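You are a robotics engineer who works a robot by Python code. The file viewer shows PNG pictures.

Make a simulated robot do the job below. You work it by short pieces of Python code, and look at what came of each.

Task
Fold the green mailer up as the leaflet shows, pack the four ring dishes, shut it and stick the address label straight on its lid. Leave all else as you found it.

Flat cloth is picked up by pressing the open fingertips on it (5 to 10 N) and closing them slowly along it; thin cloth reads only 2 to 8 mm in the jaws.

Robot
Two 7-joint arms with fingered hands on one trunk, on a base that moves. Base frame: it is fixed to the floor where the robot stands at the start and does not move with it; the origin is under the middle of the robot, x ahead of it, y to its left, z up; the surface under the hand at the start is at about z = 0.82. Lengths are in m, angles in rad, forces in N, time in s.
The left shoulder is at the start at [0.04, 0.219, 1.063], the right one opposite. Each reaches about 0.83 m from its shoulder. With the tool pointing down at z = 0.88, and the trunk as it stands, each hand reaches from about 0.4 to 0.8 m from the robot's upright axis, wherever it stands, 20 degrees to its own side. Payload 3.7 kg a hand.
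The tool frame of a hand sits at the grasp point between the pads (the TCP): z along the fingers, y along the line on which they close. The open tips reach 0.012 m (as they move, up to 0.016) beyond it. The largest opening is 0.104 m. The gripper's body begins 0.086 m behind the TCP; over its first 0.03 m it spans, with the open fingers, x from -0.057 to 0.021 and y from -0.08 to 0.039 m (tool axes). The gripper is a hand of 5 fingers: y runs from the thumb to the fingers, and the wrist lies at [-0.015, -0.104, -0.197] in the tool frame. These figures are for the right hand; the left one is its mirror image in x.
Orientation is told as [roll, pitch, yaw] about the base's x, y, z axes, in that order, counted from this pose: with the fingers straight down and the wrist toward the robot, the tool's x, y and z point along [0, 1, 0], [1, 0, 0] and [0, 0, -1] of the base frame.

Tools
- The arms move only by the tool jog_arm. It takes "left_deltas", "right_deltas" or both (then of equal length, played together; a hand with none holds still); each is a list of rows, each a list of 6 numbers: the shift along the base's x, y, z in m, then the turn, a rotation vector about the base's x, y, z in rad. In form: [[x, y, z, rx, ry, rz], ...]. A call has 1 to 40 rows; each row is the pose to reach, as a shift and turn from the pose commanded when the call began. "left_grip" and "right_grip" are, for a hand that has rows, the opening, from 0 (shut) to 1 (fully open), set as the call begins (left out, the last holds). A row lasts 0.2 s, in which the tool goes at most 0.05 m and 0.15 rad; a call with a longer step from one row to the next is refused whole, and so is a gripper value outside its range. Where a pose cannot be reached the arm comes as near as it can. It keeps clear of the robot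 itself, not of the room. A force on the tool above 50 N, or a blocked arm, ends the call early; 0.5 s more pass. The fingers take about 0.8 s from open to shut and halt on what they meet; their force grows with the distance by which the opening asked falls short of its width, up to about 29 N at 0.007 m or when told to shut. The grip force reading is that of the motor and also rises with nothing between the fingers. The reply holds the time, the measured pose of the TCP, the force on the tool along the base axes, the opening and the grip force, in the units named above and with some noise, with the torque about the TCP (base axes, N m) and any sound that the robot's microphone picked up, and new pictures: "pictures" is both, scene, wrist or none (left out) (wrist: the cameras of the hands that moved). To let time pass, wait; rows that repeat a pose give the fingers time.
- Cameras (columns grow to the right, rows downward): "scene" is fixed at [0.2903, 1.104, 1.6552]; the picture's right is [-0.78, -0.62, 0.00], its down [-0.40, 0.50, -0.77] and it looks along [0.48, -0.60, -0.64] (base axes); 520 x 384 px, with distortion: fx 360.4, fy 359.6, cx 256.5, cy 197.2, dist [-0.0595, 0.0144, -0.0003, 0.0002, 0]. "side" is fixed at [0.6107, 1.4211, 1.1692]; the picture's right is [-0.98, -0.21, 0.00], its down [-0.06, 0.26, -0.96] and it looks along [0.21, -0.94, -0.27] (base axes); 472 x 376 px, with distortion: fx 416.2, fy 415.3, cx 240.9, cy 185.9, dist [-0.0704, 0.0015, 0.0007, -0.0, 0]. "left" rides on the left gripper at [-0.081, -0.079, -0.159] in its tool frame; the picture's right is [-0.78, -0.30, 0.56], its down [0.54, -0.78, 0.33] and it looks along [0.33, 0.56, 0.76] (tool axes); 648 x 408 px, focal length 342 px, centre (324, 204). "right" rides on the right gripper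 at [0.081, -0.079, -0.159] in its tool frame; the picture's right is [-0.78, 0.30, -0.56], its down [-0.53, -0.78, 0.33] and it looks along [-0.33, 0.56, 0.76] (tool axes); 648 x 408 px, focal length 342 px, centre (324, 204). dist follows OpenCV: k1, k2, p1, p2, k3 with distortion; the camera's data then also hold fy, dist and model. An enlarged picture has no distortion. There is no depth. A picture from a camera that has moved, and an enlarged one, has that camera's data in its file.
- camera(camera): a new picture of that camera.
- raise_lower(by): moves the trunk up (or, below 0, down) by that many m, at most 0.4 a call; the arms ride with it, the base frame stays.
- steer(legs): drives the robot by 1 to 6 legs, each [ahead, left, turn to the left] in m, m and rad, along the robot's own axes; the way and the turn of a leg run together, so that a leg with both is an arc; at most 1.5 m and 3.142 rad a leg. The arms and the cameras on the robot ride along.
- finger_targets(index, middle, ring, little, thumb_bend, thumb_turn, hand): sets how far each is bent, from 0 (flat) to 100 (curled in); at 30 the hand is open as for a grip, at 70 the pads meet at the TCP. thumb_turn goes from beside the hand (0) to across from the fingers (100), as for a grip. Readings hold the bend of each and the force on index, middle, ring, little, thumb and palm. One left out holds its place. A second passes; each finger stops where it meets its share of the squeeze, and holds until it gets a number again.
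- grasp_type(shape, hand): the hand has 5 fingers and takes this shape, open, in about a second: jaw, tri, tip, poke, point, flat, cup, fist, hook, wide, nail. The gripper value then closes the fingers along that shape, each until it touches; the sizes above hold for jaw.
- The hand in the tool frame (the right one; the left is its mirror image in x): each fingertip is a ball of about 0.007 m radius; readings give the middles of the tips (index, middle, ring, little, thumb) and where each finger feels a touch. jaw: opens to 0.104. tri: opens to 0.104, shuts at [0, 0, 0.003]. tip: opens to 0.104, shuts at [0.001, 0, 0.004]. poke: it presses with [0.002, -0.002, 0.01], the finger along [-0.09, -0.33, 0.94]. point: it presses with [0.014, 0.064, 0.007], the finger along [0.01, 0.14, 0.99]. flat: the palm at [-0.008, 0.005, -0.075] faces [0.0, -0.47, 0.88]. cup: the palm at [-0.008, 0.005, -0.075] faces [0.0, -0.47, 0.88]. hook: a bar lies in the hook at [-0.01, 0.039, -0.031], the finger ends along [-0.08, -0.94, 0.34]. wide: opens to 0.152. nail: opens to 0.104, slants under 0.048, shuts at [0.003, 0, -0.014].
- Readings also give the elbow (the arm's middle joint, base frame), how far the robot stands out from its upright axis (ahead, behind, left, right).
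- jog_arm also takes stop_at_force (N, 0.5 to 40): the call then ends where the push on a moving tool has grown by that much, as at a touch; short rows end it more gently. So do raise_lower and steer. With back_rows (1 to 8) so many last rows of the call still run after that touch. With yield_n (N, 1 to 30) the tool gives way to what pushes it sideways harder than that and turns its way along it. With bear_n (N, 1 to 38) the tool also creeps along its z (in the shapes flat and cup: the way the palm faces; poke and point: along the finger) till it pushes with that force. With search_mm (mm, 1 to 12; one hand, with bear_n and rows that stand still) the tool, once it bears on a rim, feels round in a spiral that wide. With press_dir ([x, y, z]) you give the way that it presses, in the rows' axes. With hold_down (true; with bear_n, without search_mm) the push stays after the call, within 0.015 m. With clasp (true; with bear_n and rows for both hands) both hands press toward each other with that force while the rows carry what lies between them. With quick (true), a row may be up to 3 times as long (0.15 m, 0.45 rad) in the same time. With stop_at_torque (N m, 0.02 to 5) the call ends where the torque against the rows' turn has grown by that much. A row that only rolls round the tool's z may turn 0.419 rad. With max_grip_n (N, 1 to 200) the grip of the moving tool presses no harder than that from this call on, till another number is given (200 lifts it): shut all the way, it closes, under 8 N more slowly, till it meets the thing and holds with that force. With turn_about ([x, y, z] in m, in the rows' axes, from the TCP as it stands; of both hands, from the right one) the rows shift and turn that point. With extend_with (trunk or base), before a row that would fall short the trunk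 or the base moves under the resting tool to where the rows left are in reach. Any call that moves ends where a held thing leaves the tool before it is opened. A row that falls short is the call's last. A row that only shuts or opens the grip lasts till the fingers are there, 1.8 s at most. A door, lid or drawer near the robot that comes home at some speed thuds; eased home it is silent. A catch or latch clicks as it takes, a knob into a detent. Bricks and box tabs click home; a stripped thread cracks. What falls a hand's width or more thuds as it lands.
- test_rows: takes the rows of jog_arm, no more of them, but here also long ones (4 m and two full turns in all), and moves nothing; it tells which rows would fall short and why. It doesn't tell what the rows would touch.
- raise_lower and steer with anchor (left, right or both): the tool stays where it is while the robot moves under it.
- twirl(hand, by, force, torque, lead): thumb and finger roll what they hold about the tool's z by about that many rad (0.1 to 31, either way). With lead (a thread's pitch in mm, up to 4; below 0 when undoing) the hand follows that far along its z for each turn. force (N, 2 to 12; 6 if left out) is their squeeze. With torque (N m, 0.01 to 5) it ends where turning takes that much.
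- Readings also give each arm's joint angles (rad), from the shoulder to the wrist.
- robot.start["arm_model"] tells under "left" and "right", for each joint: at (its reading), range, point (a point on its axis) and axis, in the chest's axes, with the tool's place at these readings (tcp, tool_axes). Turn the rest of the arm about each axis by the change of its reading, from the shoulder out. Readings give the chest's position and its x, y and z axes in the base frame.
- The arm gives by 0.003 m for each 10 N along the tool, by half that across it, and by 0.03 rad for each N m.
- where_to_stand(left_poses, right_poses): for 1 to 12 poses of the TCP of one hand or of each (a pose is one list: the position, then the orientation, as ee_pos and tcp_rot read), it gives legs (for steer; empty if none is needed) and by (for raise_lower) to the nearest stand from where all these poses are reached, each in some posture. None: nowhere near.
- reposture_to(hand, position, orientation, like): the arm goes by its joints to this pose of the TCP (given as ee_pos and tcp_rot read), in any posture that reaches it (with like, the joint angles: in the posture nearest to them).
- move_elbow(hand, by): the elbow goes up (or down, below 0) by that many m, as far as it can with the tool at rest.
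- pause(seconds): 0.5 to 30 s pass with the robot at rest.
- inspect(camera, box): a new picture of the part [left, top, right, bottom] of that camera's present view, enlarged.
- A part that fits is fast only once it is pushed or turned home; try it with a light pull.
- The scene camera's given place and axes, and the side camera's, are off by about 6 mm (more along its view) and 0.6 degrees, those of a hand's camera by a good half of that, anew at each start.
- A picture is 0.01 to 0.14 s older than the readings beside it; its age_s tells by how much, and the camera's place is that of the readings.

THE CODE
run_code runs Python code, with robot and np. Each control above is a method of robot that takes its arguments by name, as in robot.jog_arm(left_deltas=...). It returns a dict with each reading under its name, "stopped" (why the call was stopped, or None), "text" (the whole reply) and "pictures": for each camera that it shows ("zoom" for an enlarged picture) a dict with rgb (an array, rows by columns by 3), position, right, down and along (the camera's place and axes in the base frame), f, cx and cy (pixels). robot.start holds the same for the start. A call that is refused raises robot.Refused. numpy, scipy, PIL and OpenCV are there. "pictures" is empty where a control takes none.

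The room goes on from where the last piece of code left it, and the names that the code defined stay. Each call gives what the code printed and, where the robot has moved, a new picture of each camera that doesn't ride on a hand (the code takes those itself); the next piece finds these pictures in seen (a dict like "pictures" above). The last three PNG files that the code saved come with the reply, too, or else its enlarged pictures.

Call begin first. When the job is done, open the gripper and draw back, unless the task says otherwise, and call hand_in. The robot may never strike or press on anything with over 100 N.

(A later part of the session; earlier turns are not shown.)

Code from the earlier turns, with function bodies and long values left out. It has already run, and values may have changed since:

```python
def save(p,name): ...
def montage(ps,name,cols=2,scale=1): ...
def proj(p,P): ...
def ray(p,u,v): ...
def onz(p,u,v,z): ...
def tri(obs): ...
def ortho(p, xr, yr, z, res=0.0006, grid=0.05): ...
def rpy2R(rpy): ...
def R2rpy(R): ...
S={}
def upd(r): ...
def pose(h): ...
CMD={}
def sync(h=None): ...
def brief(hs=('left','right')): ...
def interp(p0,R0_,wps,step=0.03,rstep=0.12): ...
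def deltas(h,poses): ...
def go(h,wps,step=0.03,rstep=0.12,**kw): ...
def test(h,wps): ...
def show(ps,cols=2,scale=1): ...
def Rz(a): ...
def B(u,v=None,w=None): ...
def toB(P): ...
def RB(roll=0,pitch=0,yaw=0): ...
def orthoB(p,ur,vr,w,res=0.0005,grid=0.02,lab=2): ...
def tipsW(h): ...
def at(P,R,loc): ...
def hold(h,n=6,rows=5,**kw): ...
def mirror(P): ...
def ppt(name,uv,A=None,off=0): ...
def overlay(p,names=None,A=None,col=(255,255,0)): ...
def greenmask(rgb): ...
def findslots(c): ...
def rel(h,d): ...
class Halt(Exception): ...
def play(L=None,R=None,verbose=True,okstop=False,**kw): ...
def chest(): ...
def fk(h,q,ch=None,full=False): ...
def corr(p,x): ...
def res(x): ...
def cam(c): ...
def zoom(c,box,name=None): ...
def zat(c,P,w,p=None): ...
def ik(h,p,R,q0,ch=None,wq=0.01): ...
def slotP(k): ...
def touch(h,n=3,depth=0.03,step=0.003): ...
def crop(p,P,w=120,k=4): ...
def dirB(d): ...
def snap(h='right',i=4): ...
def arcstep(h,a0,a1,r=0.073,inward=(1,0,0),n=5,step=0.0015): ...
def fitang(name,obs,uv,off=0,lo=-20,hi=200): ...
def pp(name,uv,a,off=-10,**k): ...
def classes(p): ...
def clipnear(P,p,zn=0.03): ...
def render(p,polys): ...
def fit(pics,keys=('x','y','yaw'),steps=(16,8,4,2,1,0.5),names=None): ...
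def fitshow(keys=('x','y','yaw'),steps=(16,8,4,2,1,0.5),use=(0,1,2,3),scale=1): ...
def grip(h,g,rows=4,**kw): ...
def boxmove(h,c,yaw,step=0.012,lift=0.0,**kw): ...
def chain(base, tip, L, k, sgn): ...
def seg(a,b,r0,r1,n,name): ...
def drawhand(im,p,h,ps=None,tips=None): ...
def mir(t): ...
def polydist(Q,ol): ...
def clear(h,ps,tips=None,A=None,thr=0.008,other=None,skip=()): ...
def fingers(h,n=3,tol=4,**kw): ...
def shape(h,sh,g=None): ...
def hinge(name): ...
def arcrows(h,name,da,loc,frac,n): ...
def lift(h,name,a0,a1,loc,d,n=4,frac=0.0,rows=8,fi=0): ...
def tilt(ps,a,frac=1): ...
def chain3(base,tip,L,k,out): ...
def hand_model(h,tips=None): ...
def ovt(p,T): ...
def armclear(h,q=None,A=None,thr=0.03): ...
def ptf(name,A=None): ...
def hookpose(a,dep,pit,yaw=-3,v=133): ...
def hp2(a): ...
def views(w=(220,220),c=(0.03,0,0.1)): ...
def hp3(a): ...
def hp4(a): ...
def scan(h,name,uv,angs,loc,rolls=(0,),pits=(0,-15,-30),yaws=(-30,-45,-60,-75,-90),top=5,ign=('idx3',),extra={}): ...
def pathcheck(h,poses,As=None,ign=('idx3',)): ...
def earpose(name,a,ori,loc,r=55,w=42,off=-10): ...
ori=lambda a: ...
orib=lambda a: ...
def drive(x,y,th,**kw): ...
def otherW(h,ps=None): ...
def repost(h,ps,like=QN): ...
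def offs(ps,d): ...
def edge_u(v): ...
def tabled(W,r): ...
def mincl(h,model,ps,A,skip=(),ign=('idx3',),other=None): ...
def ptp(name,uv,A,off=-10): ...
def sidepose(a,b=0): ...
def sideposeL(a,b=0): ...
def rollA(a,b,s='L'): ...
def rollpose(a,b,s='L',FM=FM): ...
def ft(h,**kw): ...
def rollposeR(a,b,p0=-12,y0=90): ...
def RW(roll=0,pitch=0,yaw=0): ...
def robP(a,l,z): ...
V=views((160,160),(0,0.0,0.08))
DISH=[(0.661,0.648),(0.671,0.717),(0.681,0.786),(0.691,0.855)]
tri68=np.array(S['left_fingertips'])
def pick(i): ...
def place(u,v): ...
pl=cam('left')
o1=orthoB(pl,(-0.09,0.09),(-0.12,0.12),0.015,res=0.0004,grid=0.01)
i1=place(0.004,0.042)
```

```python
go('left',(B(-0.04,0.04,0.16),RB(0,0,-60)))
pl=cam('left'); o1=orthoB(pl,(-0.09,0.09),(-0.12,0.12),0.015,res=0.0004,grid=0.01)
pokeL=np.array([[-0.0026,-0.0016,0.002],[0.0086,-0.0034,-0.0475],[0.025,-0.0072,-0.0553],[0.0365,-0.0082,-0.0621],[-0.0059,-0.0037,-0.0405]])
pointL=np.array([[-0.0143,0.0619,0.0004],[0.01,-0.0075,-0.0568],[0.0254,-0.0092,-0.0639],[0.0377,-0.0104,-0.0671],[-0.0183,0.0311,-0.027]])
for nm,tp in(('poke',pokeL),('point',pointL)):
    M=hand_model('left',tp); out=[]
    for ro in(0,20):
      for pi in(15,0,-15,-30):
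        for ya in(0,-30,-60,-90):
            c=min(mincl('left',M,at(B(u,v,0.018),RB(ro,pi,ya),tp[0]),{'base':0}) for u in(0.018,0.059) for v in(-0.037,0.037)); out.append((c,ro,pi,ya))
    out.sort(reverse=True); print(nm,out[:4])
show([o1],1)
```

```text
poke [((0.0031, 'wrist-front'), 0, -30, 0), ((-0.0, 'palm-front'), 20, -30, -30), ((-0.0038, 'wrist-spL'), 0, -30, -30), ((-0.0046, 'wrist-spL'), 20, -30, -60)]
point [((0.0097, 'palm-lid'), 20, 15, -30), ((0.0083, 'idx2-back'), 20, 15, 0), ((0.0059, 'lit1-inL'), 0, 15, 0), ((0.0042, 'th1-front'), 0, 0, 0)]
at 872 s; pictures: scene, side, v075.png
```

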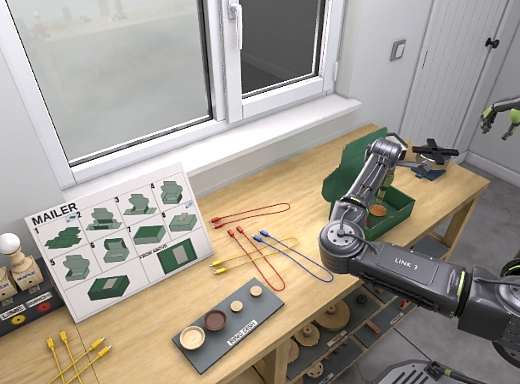

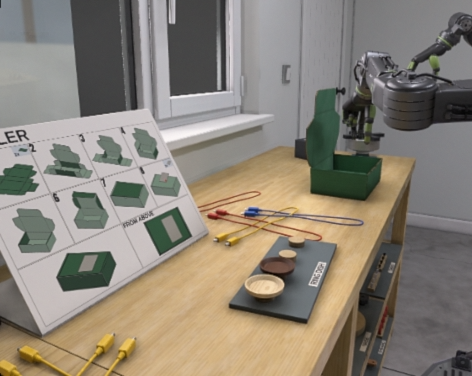

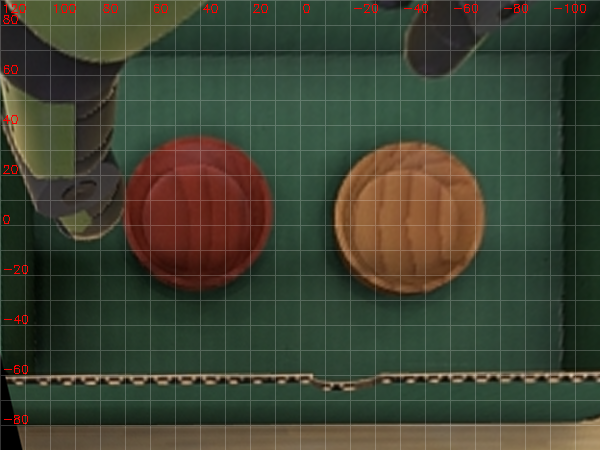

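```python
go('left',(B(-0.1,0.05,0.17),RB(15,10,-25)))
grip('left',0.63,1,max_grip_n=200); shape('left','point'); PT=np.array(S['left_fingertips'][0]); Rp=RB(17,12,-25)
for (u,v,vt) in((0.006,0.041,0.037),(0.004,-0.044,-0.039)):
    way=[at(B(u+0.008,v,0.11),Rp,PT),at(B(u+0.008,v,0.024),Rp,PT)]; end=at(B(0.0595,vt,0.016),Rp,PT)
    c,ok=pathcheck('left',interp(*CMD['left'],way+[end],0.015),[{'base':0}]*60); assert ok and c>0.002
    go('left',way,step=0.015); touch('left',1.5,0.014,0.0015); w=toB(tipsW('left')[0])[2]; print('floor tip w',w,armclear('left'))
    go('left',[at(B(u+0.008,v,w+0.001),Rp,PT),at(B(0.0595,vt,w+0.001),Rp,PT)],step=0.004); print(S['left_contact_force'],toB(tipsW('left')[0]))
    go('left',[at(B(0.053,vt,w+0.003),Rp,PT),at(B(0.04,vt,0.05),Rp,PT),at(B(0.01,vt,0.11),Rp,PT)],step=0.012)
go('left',(B(-0.06,0.08,0.17),RB(0,0,-55)))
pl=cam('left'); show([orthoB(pl,(-0.09,0.09),(-0.12,0.12),0.015,res=0.0004,grid=0.01),overlay(pl,['base','front','back','inR'])])
```

```text
check left 9.0 ('idx3-table', 15) every row is in reach
floor tip w 0.019942703792799943 {}
[0.1, 0.7, 0.1] [0.0567 0.0383 0.0191]
  check left 9.1 ('idx3-table', 15) every row is in reach
floor tip w 0.021898025063682103 {}
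[-0.1, -0.3, -0.2] [ 0.062  -0.0377  0.0244]
at 899 s; pictures: scene, side, v076.png
```

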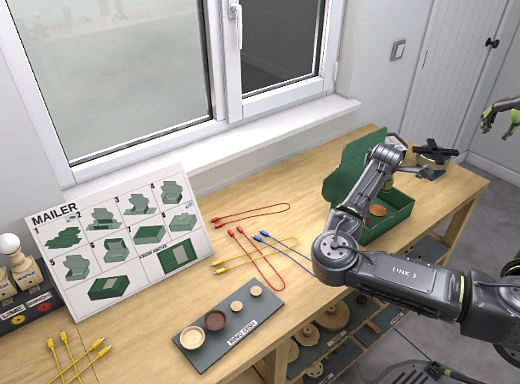

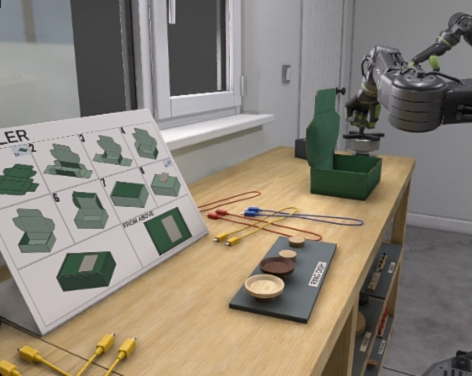

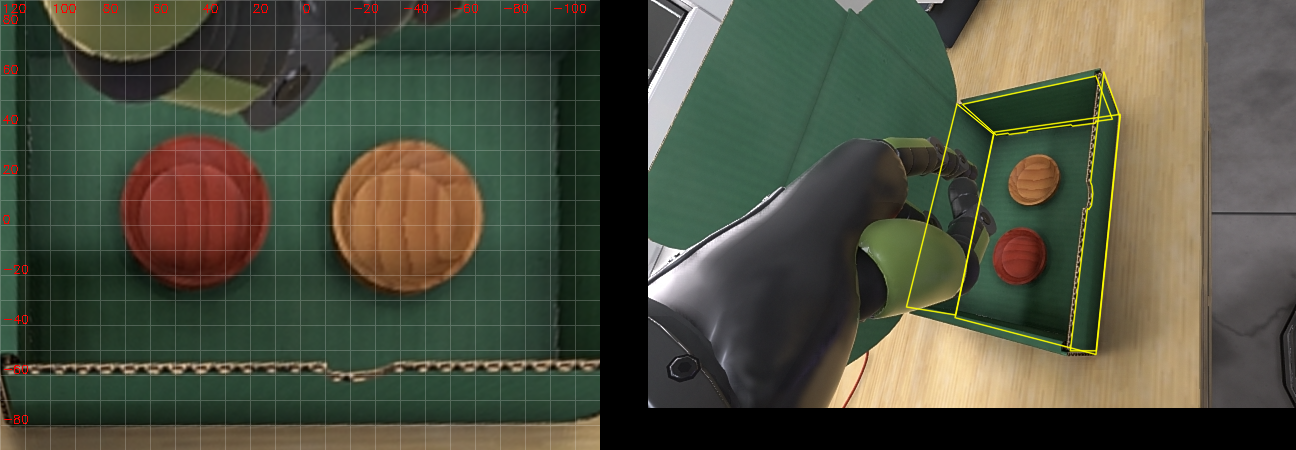

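```python
for (u,v,vt) in((0.006,0.041,0.037),(0.004,-0.044,-0.039)):
    way=[at(B(u+0.008,v,0.11),Rp,PT),at(B(u+0.008,v,0.024),Rp,PT)]
    go('left',way,step=0.015); touch('left',3,0.016,0.0015); w=toB(tipsW('left')[0])[2]; print('floor tip w',w,S['left_finger forces'],S['left_touch'][0])
    go('left',rel('left',[0.0455-u+0.006,vt-v,0.0007]),step=0.004); print(S['left_contact_force'],S['left_finger forces'],toB(tipsW('left')[0]))
    go('left',[at(B(0.053,vt,w+0.003),Rp,PT),at(B(0.04,vt,0.05),Rp,PT),at(B(0.01,vt,0.11),Rp,PT)],step=0.012)
go('left',(B(-0.04,0.08,0.17),RB(0,0,-55)))
pl=cam('left'); show([orthoB(pl,(-0.09,0.09),(-0.12,0.12),0.015,res=0.0004,grid=0.01),overlay(pl,['base','front','back','inR'])])
```

```text
floor tip w 0.020922714037803658 [0.8, 0.1, 0.0, 0.1, 0.0, 0.0] [-0.0186, 0.0679, 0.0048]
[0.0, 0.2, 0.1] [0.1, 0.0, 0.0, 0.0, 0.0, 0.0] [0.0582 0.0365 0.0194]
floor tip w 0.022847380654118954 [1.4, 0.0, 0.1, 0.0, 0.0, 0.0] [-0.0191, 0.0686, 0.0049]
[-0.1, -0.2, 0.6] [0.0, 0.0, 0.0, 0.0, 0.0, 0.0] [ 0.0574 -0.0362  0.0219]
at 920 s; pictures: scene, side, v077.png
```

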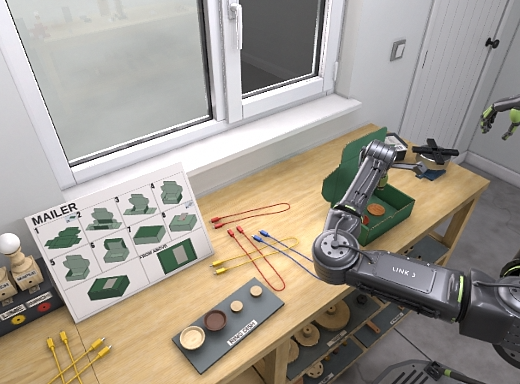

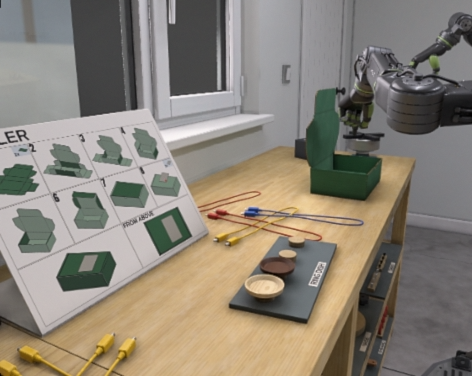

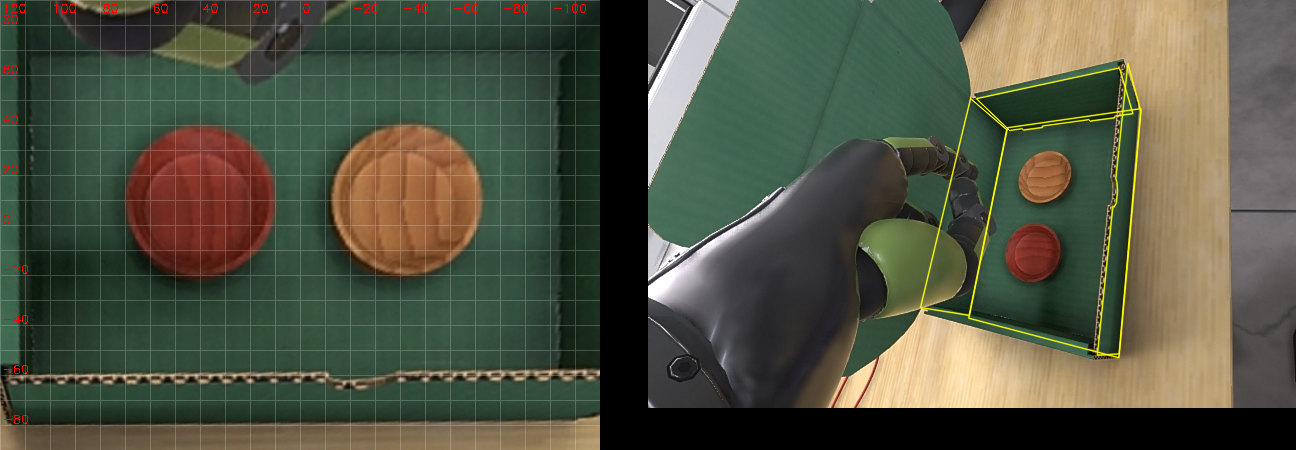

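```python
for nm,tp in(('poke',pokeL),('point',pointL)):
    M=hand_model('left',tp); out=[]
    for ro in(-15,0,20):
      for pi in(30,15,0,-15):
        for ya in(0,-30,-60,-90):
            c=min(mincl('left',M,at(B(u,v,0.0135),RB(ro,pi,ya),tp[0]),{},skip=('base','table')) for u in(-0.034,0.003) for v in(-0.042,0.04)); out.append((c,ro,pi,ya))
    out.sort(reverse=True); print(nm,out[:5])
```

```text
poke [((0.0123, 'lit1-inL'), 0, 15, 0), ((0.0108, 'th1-front'), 20, 15, 0), ((0.0087, 'wrist-lid'), 0, 0, -90), ((0.0082, 'th1-front'), 0, 0, -60), ((0.0058, 'palm-lid'), 0, 15, -30)]
point [((0.0153, 'th2-inL'), 20, 30, -90), ((0.0098, 'th2-front'), 0, 30, -60), ((-0.0002, 'th2-front'), 20, 30, -60), ((-0.002, 'th2-front'), 0, 30, -30), ((-0.0041, 'th2-front'), 0, 30, 0)]
at 920 s; pictures: none, as the robot has not moved
```

```python
go('left',(B(-0.05,0.04,0.15),RB(0,0,-70)))
shape('left','poke'); PK=np.array(S['left_fingertips'][0]); print(PK); Rp=RB(0,0,-75)
for (u,v) in((0.010,0.040),(0.010,-0.0425)):
    way=[at(B(u-0.044,v,0.11),Rp,PK),at(B(u-0.044,v,0.0135),Rp,PK)]; end=at(B(0.003,v,0.0135),Rp,PK)
    M=hand_model('left'); print(min(mincl('left',M,p,{},skip=('base','table')) for p in interp(*CMD['left'],way+[end],0.012)))
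    go('left',way,step=0.012); print(S['left_finger forces'],toB(tipsW('left')[0]))
    go('left',end,step=0.003); print(S['left_contact_force'],S['left_finger forces'],toB(tipsW('left')[0]))
    go('left',[offs(end,[-0.01,0,0.003]),offs(end,[-0.025,0,0.1])],step=0.015)
go('left',(B(-0.0,0.06,0.17),RB(0,0,-75)))
pl=cam('left'); show([orthoB(pl,(-0.09,0.09),(-0.12,0.12),0.015,res=0.0004,grid=0.01),overlay(pl,['base','front','back','inR'])])
```

```text
[-0.003  -0.001   0.0032]
(0.015, 'palm-lid')
[0.0, 0.0, 0.0, 0.0, 0.1, 0.0] [-0.0351  0.0384  0.0131]
[-0.8, 0.6, -0.6] [0.0, 0.0, 0.0, 0.0, 0.0, 0.0] [0.0006 0.04   0.0141]
(0.015, 'palm-lid')
[0.0, 0.1, 0.0, 0.0, 0.0, 0.0] [-0.0346 -0.0465  0.0141]
[0.0, -0.4, -0.1] [0.0, 0.0, 0.1, 0.1, 0.1, 0.0] [ 0.003  -0.0448  0.0132]
at 942 s; pictures: scene, side, v078.png
```

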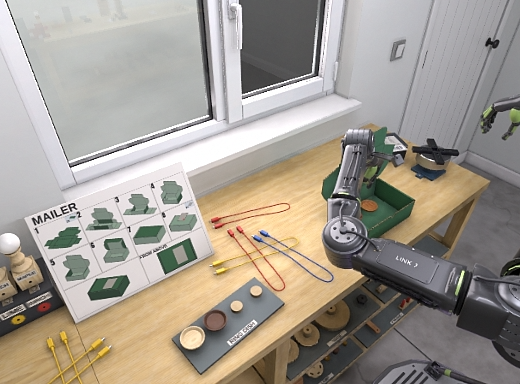

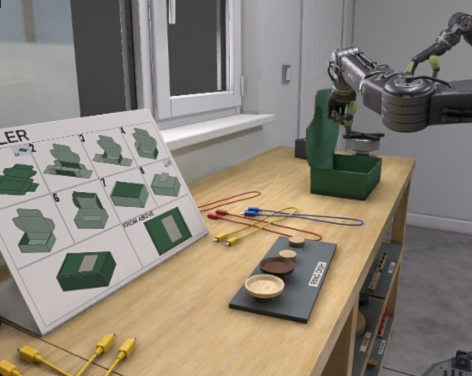

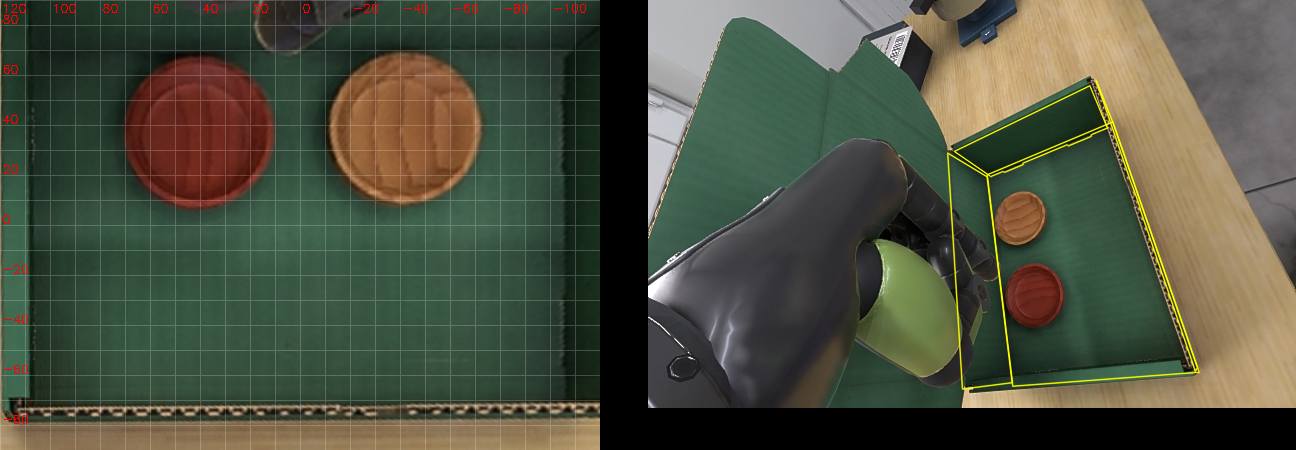

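```python
go('left',[(B(-0.04,0.3,0.15),RB(0,0,-55))])
shape('left','tri',0.78)
pick(2); i1=place(-0.025,-0.04)
go('left',[(B(-0.03,0.3,0.15),RB(0,0,-55))])
pick(3); i2=place(-0.025,0.042)
go('left',(B(-0.0,0.06,0.17),RB(0,0,-75)))
pl=cam('left'); show([i1,i2,orthoB(pl,(-0.09,0.09),(-0.12,0.12),0.015,res=0.0004,grid=0.01),overlay(pl,['base','front','back','inR'])])
```

```text
{}
left pos [0.6799 0.7861 0.85  ] rpy [-0.003  0.002 -0.158] F [0.0, -0.2, 0.5] w 0.0505 ff [4.4, 4.0, 0.0, 0.0, 8.0, 0.0]
[[0.7087 0.7728 0.8462]
 [0.7112 0.7902 0.8464]
 [0.6434 0.7915 0.8473]]
  check left 40.3 ('idx3-inR', 36) every row is in reach
0.0505 0.0509 {}
  >> stopped in row 8 (left hand): the force on the tool changed by as much as was asked; the commanded pose now lies on the row's line, as far along as the tool got
down at [-0.0261 -0.04    0.0142] [-0.5, -0.8, 0.8]
  >> heard: thud
{}
left pos [0.6937 0.8542 0.8511] rpy [-0.005  0.004 -0.157] F [0.7, -0.2, -0.2] w 0.0505 ff [3.8, 4.4, 0.1, 0.1, 7.8, 0.1]
[[0.722  0.8399 0.847 ]
 [0.7256 0.8582 0.8461]
 [0.6576 0.8602 0.8486]]
  check left 35.0 ('th3-inL', 35) every row is in reach
0.0508 0.0503 {}
  >> stopped in row 8 (left hand): the force on the tool changed by as much as was asked; the commanded pose now lies on the row's line, as far along as the tool got
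down at [-0.0238  0.0406  0.0144] [0.3, -0.1, 1.1]
at 1007 s; pictures: scene, side, v079.png
```

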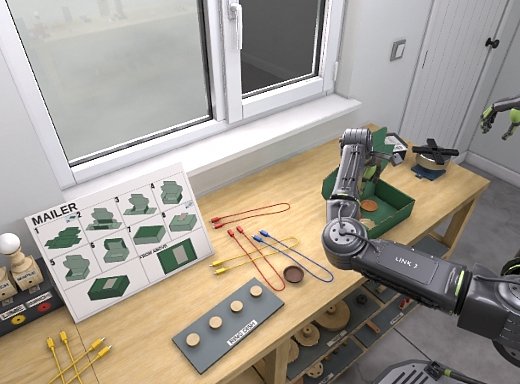

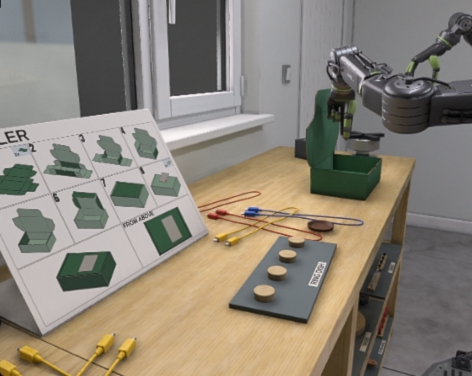

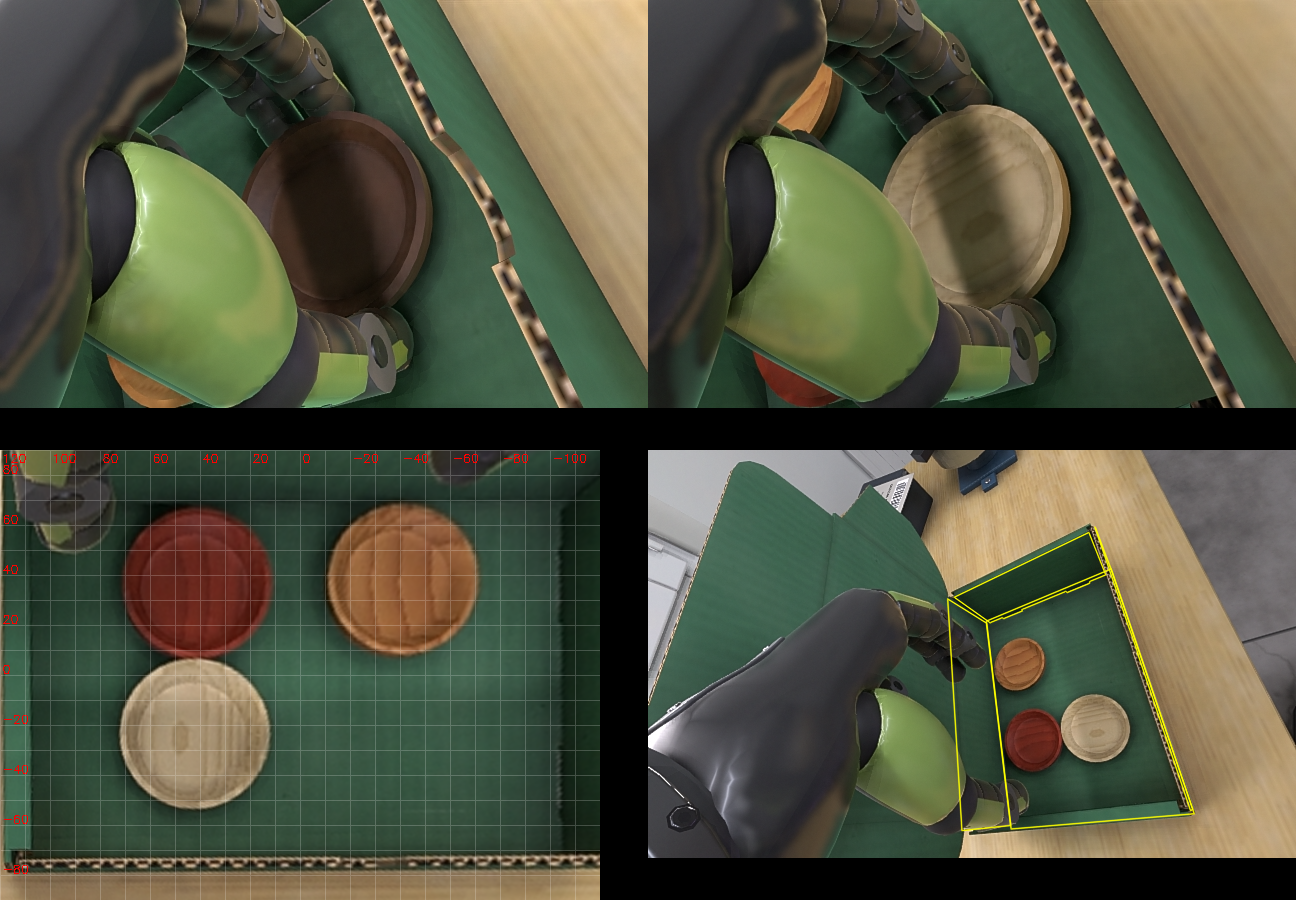

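```python
go('left',[(B(-0.04,0.3,0.17),RB(0,0,-45)),(np.array([0.58,0.60,0.97]),RW(0,0,-10))])
sc=cam('scene'); Pd=onz(sc,293,274,0.833); print(Pd)
pl=cam('left'); zl=zat('left',Pd,260,pl)
show([zl,ortho(pl,(0.5,0.72),(0.42,0.66),0.833,res=0.0005,grid=0.02),zat('side',Pd,79),ortho(robot.start['pictures']['scene'],(0.45,0.95),(0.2,0.75),0.824,res=0.0012),ortho(sc,(0.45,0.95),(0.2,0.75),0.824,res=0.0012)],3)
```

```text
[0.6137 0.5329 0.833 ]
at 1012 s; pictures: scene, side, v080.png
```

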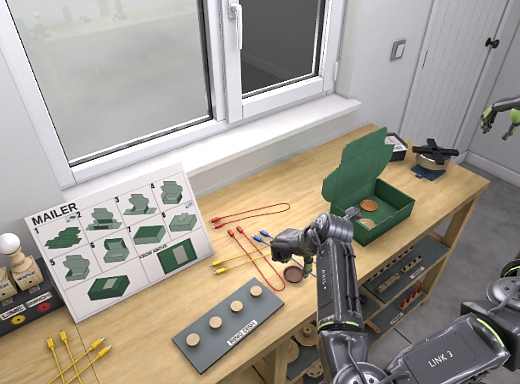

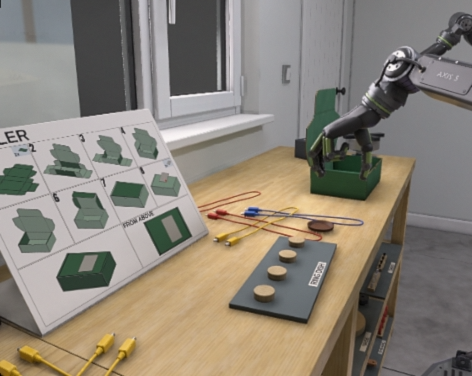

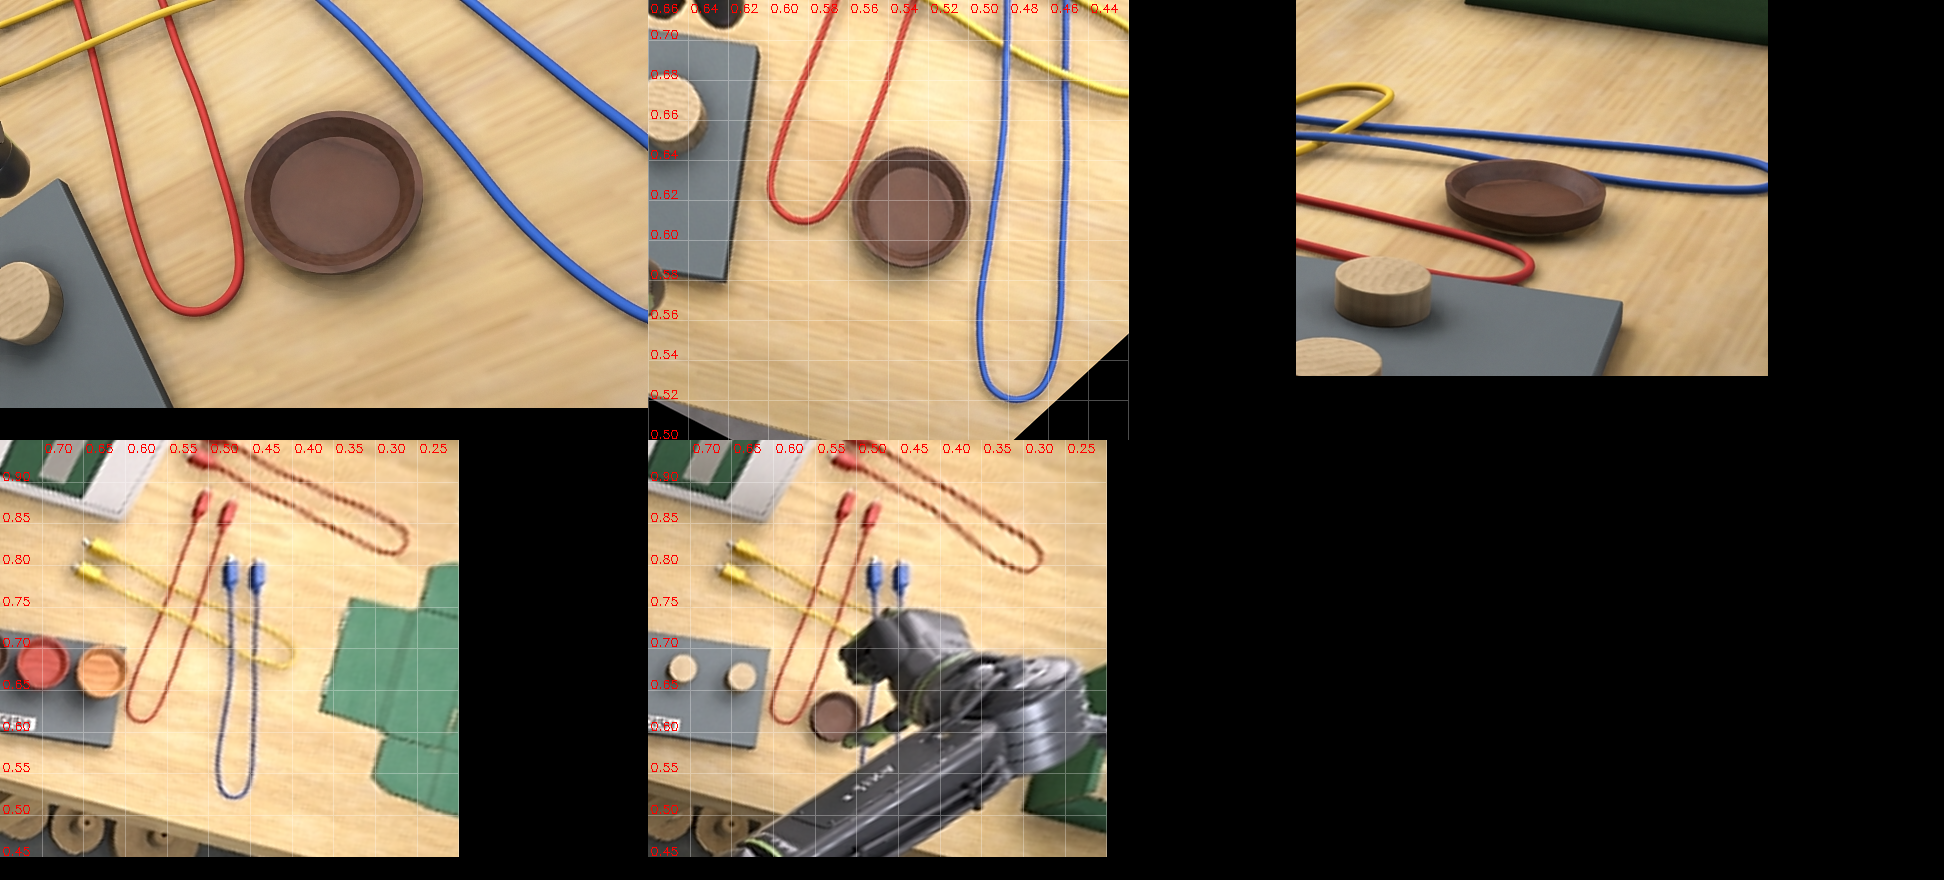

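```python
import inspect as _i
print(brief())
ps=[cam('scene'),cam('left')]
show(ps,2,1.5)
```

```text
left pos [0.58   0.6028 0.9691] rpy [-0.006  0.001 -0.178] F [0.0, -0.2, 0.8] w 0.0661 ff [0.0, 0.1, 0.0, 0.0, 0.0, 0.0]
right pos [ 0.3106 -0.0971  1.1185] rpy [-0.004  0.004 -0.169] F [0.0, 0.0, 0.1] w 0.0421 ff [0.0, 0.1, 0.0, 0.0, 0.1, 0.0]
None
at 1012 s; pictures: v081.png
```

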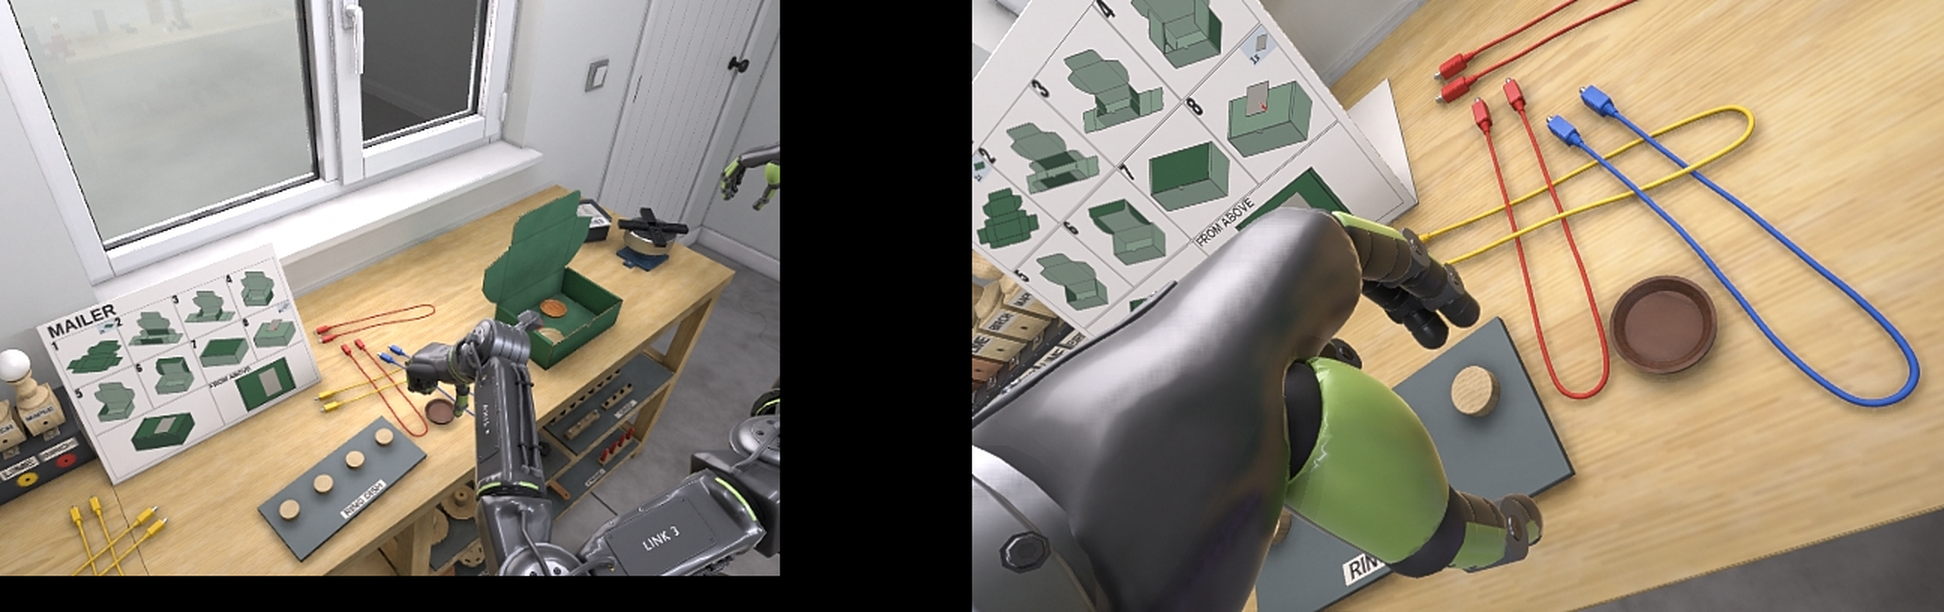

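```python
pl=cam('left')
z1=zat('left',np.array([0.616,0.529,0.83]),260,pl)
zs=zat('scene',np.array([0.616,0.529,0.83]),110)
o1=ortho(z1,(0.52,0.72),(0.43,0.63),0.833,0.0003,0.02)
o2=ortho(zs,(0.52,0.72),(0.43,0.63),0.833,0.0003,0.02)
show([o1,o2],2,1)
print(S.keys())
print(tipsW('left'), pose('left'))
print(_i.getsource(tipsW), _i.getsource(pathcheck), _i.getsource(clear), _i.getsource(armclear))
```

```text
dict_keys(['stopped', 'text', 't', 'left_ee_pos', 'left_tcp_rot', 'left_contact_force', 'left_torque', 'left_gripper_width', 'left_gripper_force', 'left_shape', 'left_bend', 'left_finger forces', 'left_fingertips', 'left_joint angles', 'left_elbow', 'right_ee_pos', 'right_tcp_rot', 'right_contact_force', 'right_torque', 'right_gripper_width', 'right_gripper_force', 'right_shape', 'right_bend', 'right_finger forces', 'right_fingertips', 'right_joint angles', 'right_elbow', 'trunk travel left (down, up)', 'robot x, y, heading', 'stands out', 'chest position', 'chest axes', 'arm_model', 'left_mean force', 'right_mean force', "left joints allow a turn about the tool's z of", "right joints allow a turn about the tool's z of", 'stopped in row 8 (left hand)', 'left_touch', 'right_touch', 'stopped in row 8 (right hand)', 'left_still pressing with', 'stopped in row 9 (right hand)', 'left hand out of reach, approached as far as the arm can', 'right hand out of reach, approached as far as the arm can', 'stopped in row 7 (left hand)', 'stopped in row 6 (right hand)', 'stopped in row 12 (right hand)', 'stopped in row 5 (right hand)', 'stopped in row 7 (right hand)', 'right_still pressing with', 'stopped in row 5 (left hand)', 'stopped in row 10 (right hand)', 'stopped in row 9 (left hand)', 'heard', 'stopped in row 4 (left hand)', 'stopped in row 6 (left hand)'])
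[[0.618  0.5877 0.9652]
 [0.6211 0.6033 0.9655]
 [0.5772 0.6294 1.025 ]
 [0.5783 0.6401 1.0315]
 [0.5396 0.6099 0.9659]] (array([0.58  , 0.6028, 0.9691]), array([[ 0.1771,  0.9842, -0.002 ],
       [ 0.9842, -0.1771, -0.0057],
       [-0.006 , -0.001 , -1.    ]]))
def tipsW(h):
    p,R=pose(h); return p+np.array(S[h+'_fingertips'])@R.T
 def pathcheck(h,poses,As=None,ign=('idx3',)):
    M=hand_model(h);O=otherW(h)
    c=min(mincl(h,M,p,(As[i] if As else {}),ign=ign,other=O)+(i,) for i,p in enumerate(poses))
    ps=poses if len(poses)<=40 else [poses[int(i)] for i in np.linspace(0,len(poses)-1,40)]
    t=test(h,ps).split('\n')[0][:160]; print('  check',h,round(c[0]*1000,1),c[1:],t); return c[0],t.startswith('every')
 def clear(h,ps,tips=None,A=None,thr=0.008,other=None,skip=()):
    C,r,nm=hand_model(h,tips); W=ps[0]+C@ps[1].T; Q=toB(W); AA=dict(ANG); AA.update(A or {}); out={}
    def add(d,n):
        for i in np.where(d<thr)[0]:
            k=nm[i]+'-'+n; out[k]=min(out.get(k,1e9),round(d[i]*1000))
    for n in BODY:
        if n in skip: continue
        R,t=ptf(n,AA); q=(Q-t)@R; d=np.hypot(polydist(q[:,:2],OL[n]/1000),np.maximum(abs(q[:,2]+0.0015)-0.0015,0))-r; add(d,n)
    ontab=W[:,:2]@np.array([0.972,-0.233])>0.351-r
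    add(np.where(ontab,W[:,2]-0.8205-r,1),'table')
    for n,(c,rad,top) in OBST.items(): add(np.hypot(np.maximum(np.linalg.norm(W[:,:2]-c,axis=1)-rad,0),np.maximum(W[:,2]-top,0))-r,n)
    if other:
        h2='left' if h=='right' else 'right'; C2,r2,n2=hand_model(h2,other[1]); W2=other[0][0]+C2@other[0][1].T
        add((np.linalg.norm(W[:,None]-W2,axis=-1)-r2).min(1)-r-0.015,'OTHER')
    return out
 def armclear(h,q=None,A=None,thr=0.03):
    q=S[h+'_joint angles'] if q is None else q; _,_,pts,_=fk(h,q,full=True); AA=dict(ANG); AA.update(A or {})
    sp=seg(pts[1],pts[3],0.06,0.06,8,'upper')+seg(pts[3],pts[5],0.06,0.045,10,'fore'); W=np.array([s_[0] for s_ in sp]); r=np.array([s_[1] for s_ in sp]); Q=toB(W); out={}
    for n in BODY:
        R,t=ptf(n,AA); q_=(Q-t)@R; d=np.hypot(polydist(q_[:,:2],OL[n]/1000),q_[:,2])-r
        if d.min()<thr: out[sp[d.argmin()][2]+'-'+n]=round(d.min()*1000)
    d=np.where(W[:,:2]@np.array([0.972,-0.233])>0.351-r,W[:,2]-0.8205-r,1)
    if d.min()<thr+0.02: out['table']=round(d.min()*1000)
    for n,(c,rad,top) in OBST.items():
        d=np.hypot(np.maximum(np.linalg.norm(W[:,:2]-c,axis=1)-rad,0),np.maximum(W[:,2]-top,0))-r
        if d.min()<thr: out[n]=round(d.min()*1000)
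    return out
at 1012 s; pictures: v082.png
```

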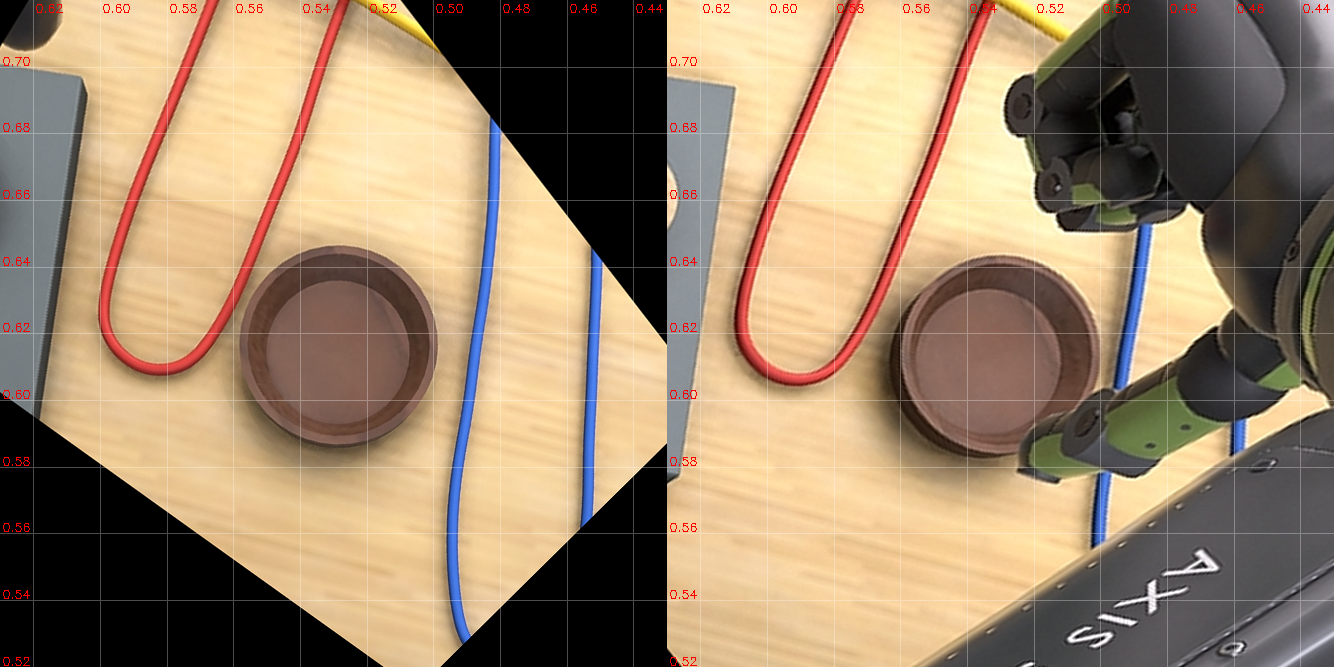

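```python
sync('left')
Rp=RW(0,0,-12); x,y=0.6155,0.529
go('left',[(np.array([x,y,0.93]),Rp)],left_grip=0.80)
go('left',[(np.array([x,y,0.86]),Rp)],step=0.012); print(armclear('left'))
i0=cam('left')
r=go('left',[(np.array([x,y,0.828]),Rp)],step=0.002,stop_at_force=2,okstop=True); brief(['left']); print(tipsW('left'))
show([i0,cam('left'),zat('scene',np.array([x,y,0.84]),110),zat('side',np.array([x,y,0.84]),110)],2,1.2)
```

```text
{}
  >> stopped in row 16 (left hand): the force on the tool changed by as much as was asked; the commanded pose now lies on the row's line, as far along as the tool got
left pos [0.6163 0.5268 0.833 ] rpy [ 0.009  0.001 -0.203] F [-0.8, -0.5, 1.4] w 0.0848 ff [0.0, 1.4, 0.0, 0.1, 0.0, 0.0]
[[0.6626 0.5084 0.829 ]
 [0.6661 0.5256 0.829 ]
 [0.614  0.5527 0.8892]
 [0.6154 0.5632 0.8959]
 [0.5673 0.5365 0.83  ]]
at 1019 s; pictures: scene, side, v083.png
```

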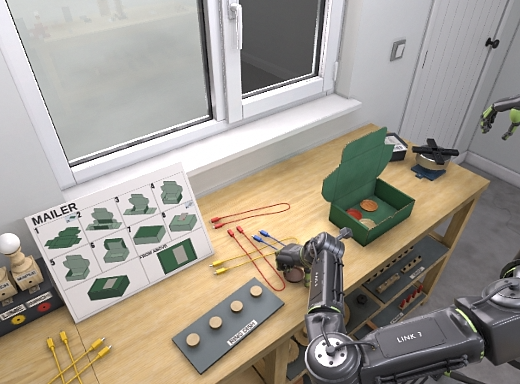

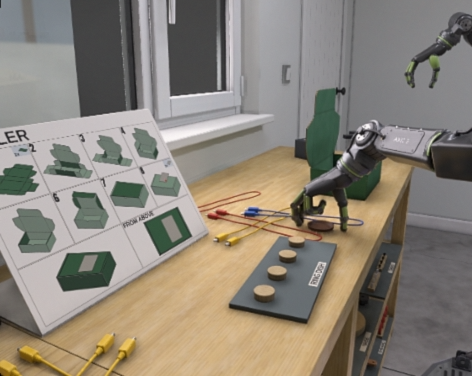

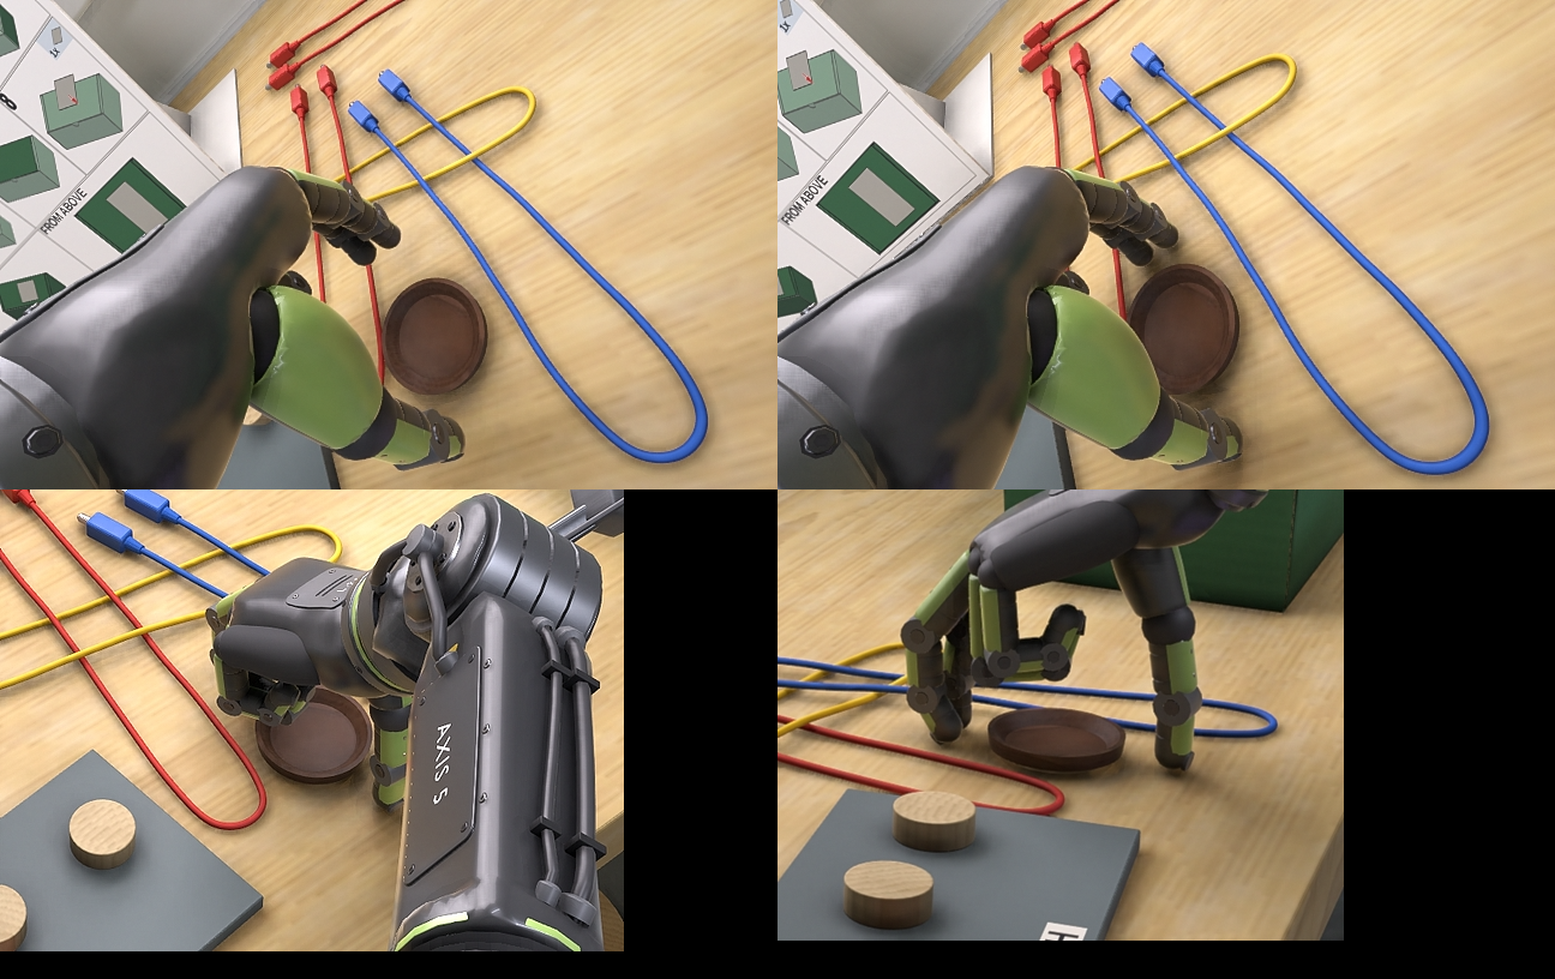

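```python
go('left',[(np.array([0.616,0.5285,0.8350]),Rp)]*1,step=0.002)
grip('left',0,6,max_grip_n=8); brief(['left']); print(tipsW('left')[[0,1,4]])
i0=zat('side',np.array([x,y,0.84]),110)
go('left',rel('left',[0,0,0.02]),step=0.006); brief(['left'])
show([i0,cam('left'),zat('scene',np.array([x,y,0.86]),110),zat('side',np.array([x,y,0.86]),110)],2,1.2)
```

```text
left pos [0.6158 0.5307 0.8336] rpy [ 0.     0.002 -0.21 ] F [-0.9, -0.1, -1.2] w 0.0518 ff [4.1, 4.2, 0.1, 0.0, 8.1, 0.0]
[[0.6438 0.5155 0.8298]
 [0.6495 0.5313 0.8292]
 [0.5797 0.5386 0.8302]]
left pos [0.6144 0.5289 0.8515] rpy [ 0.     0.001 -0.21 ] F [-0.2, -0.4, -0.1] w 0.0518 ff [4.1, 4.1, 0.1, 0.0, 8.1, 0.1]
at 1024 s; pictures: scene, side, v084.png
```

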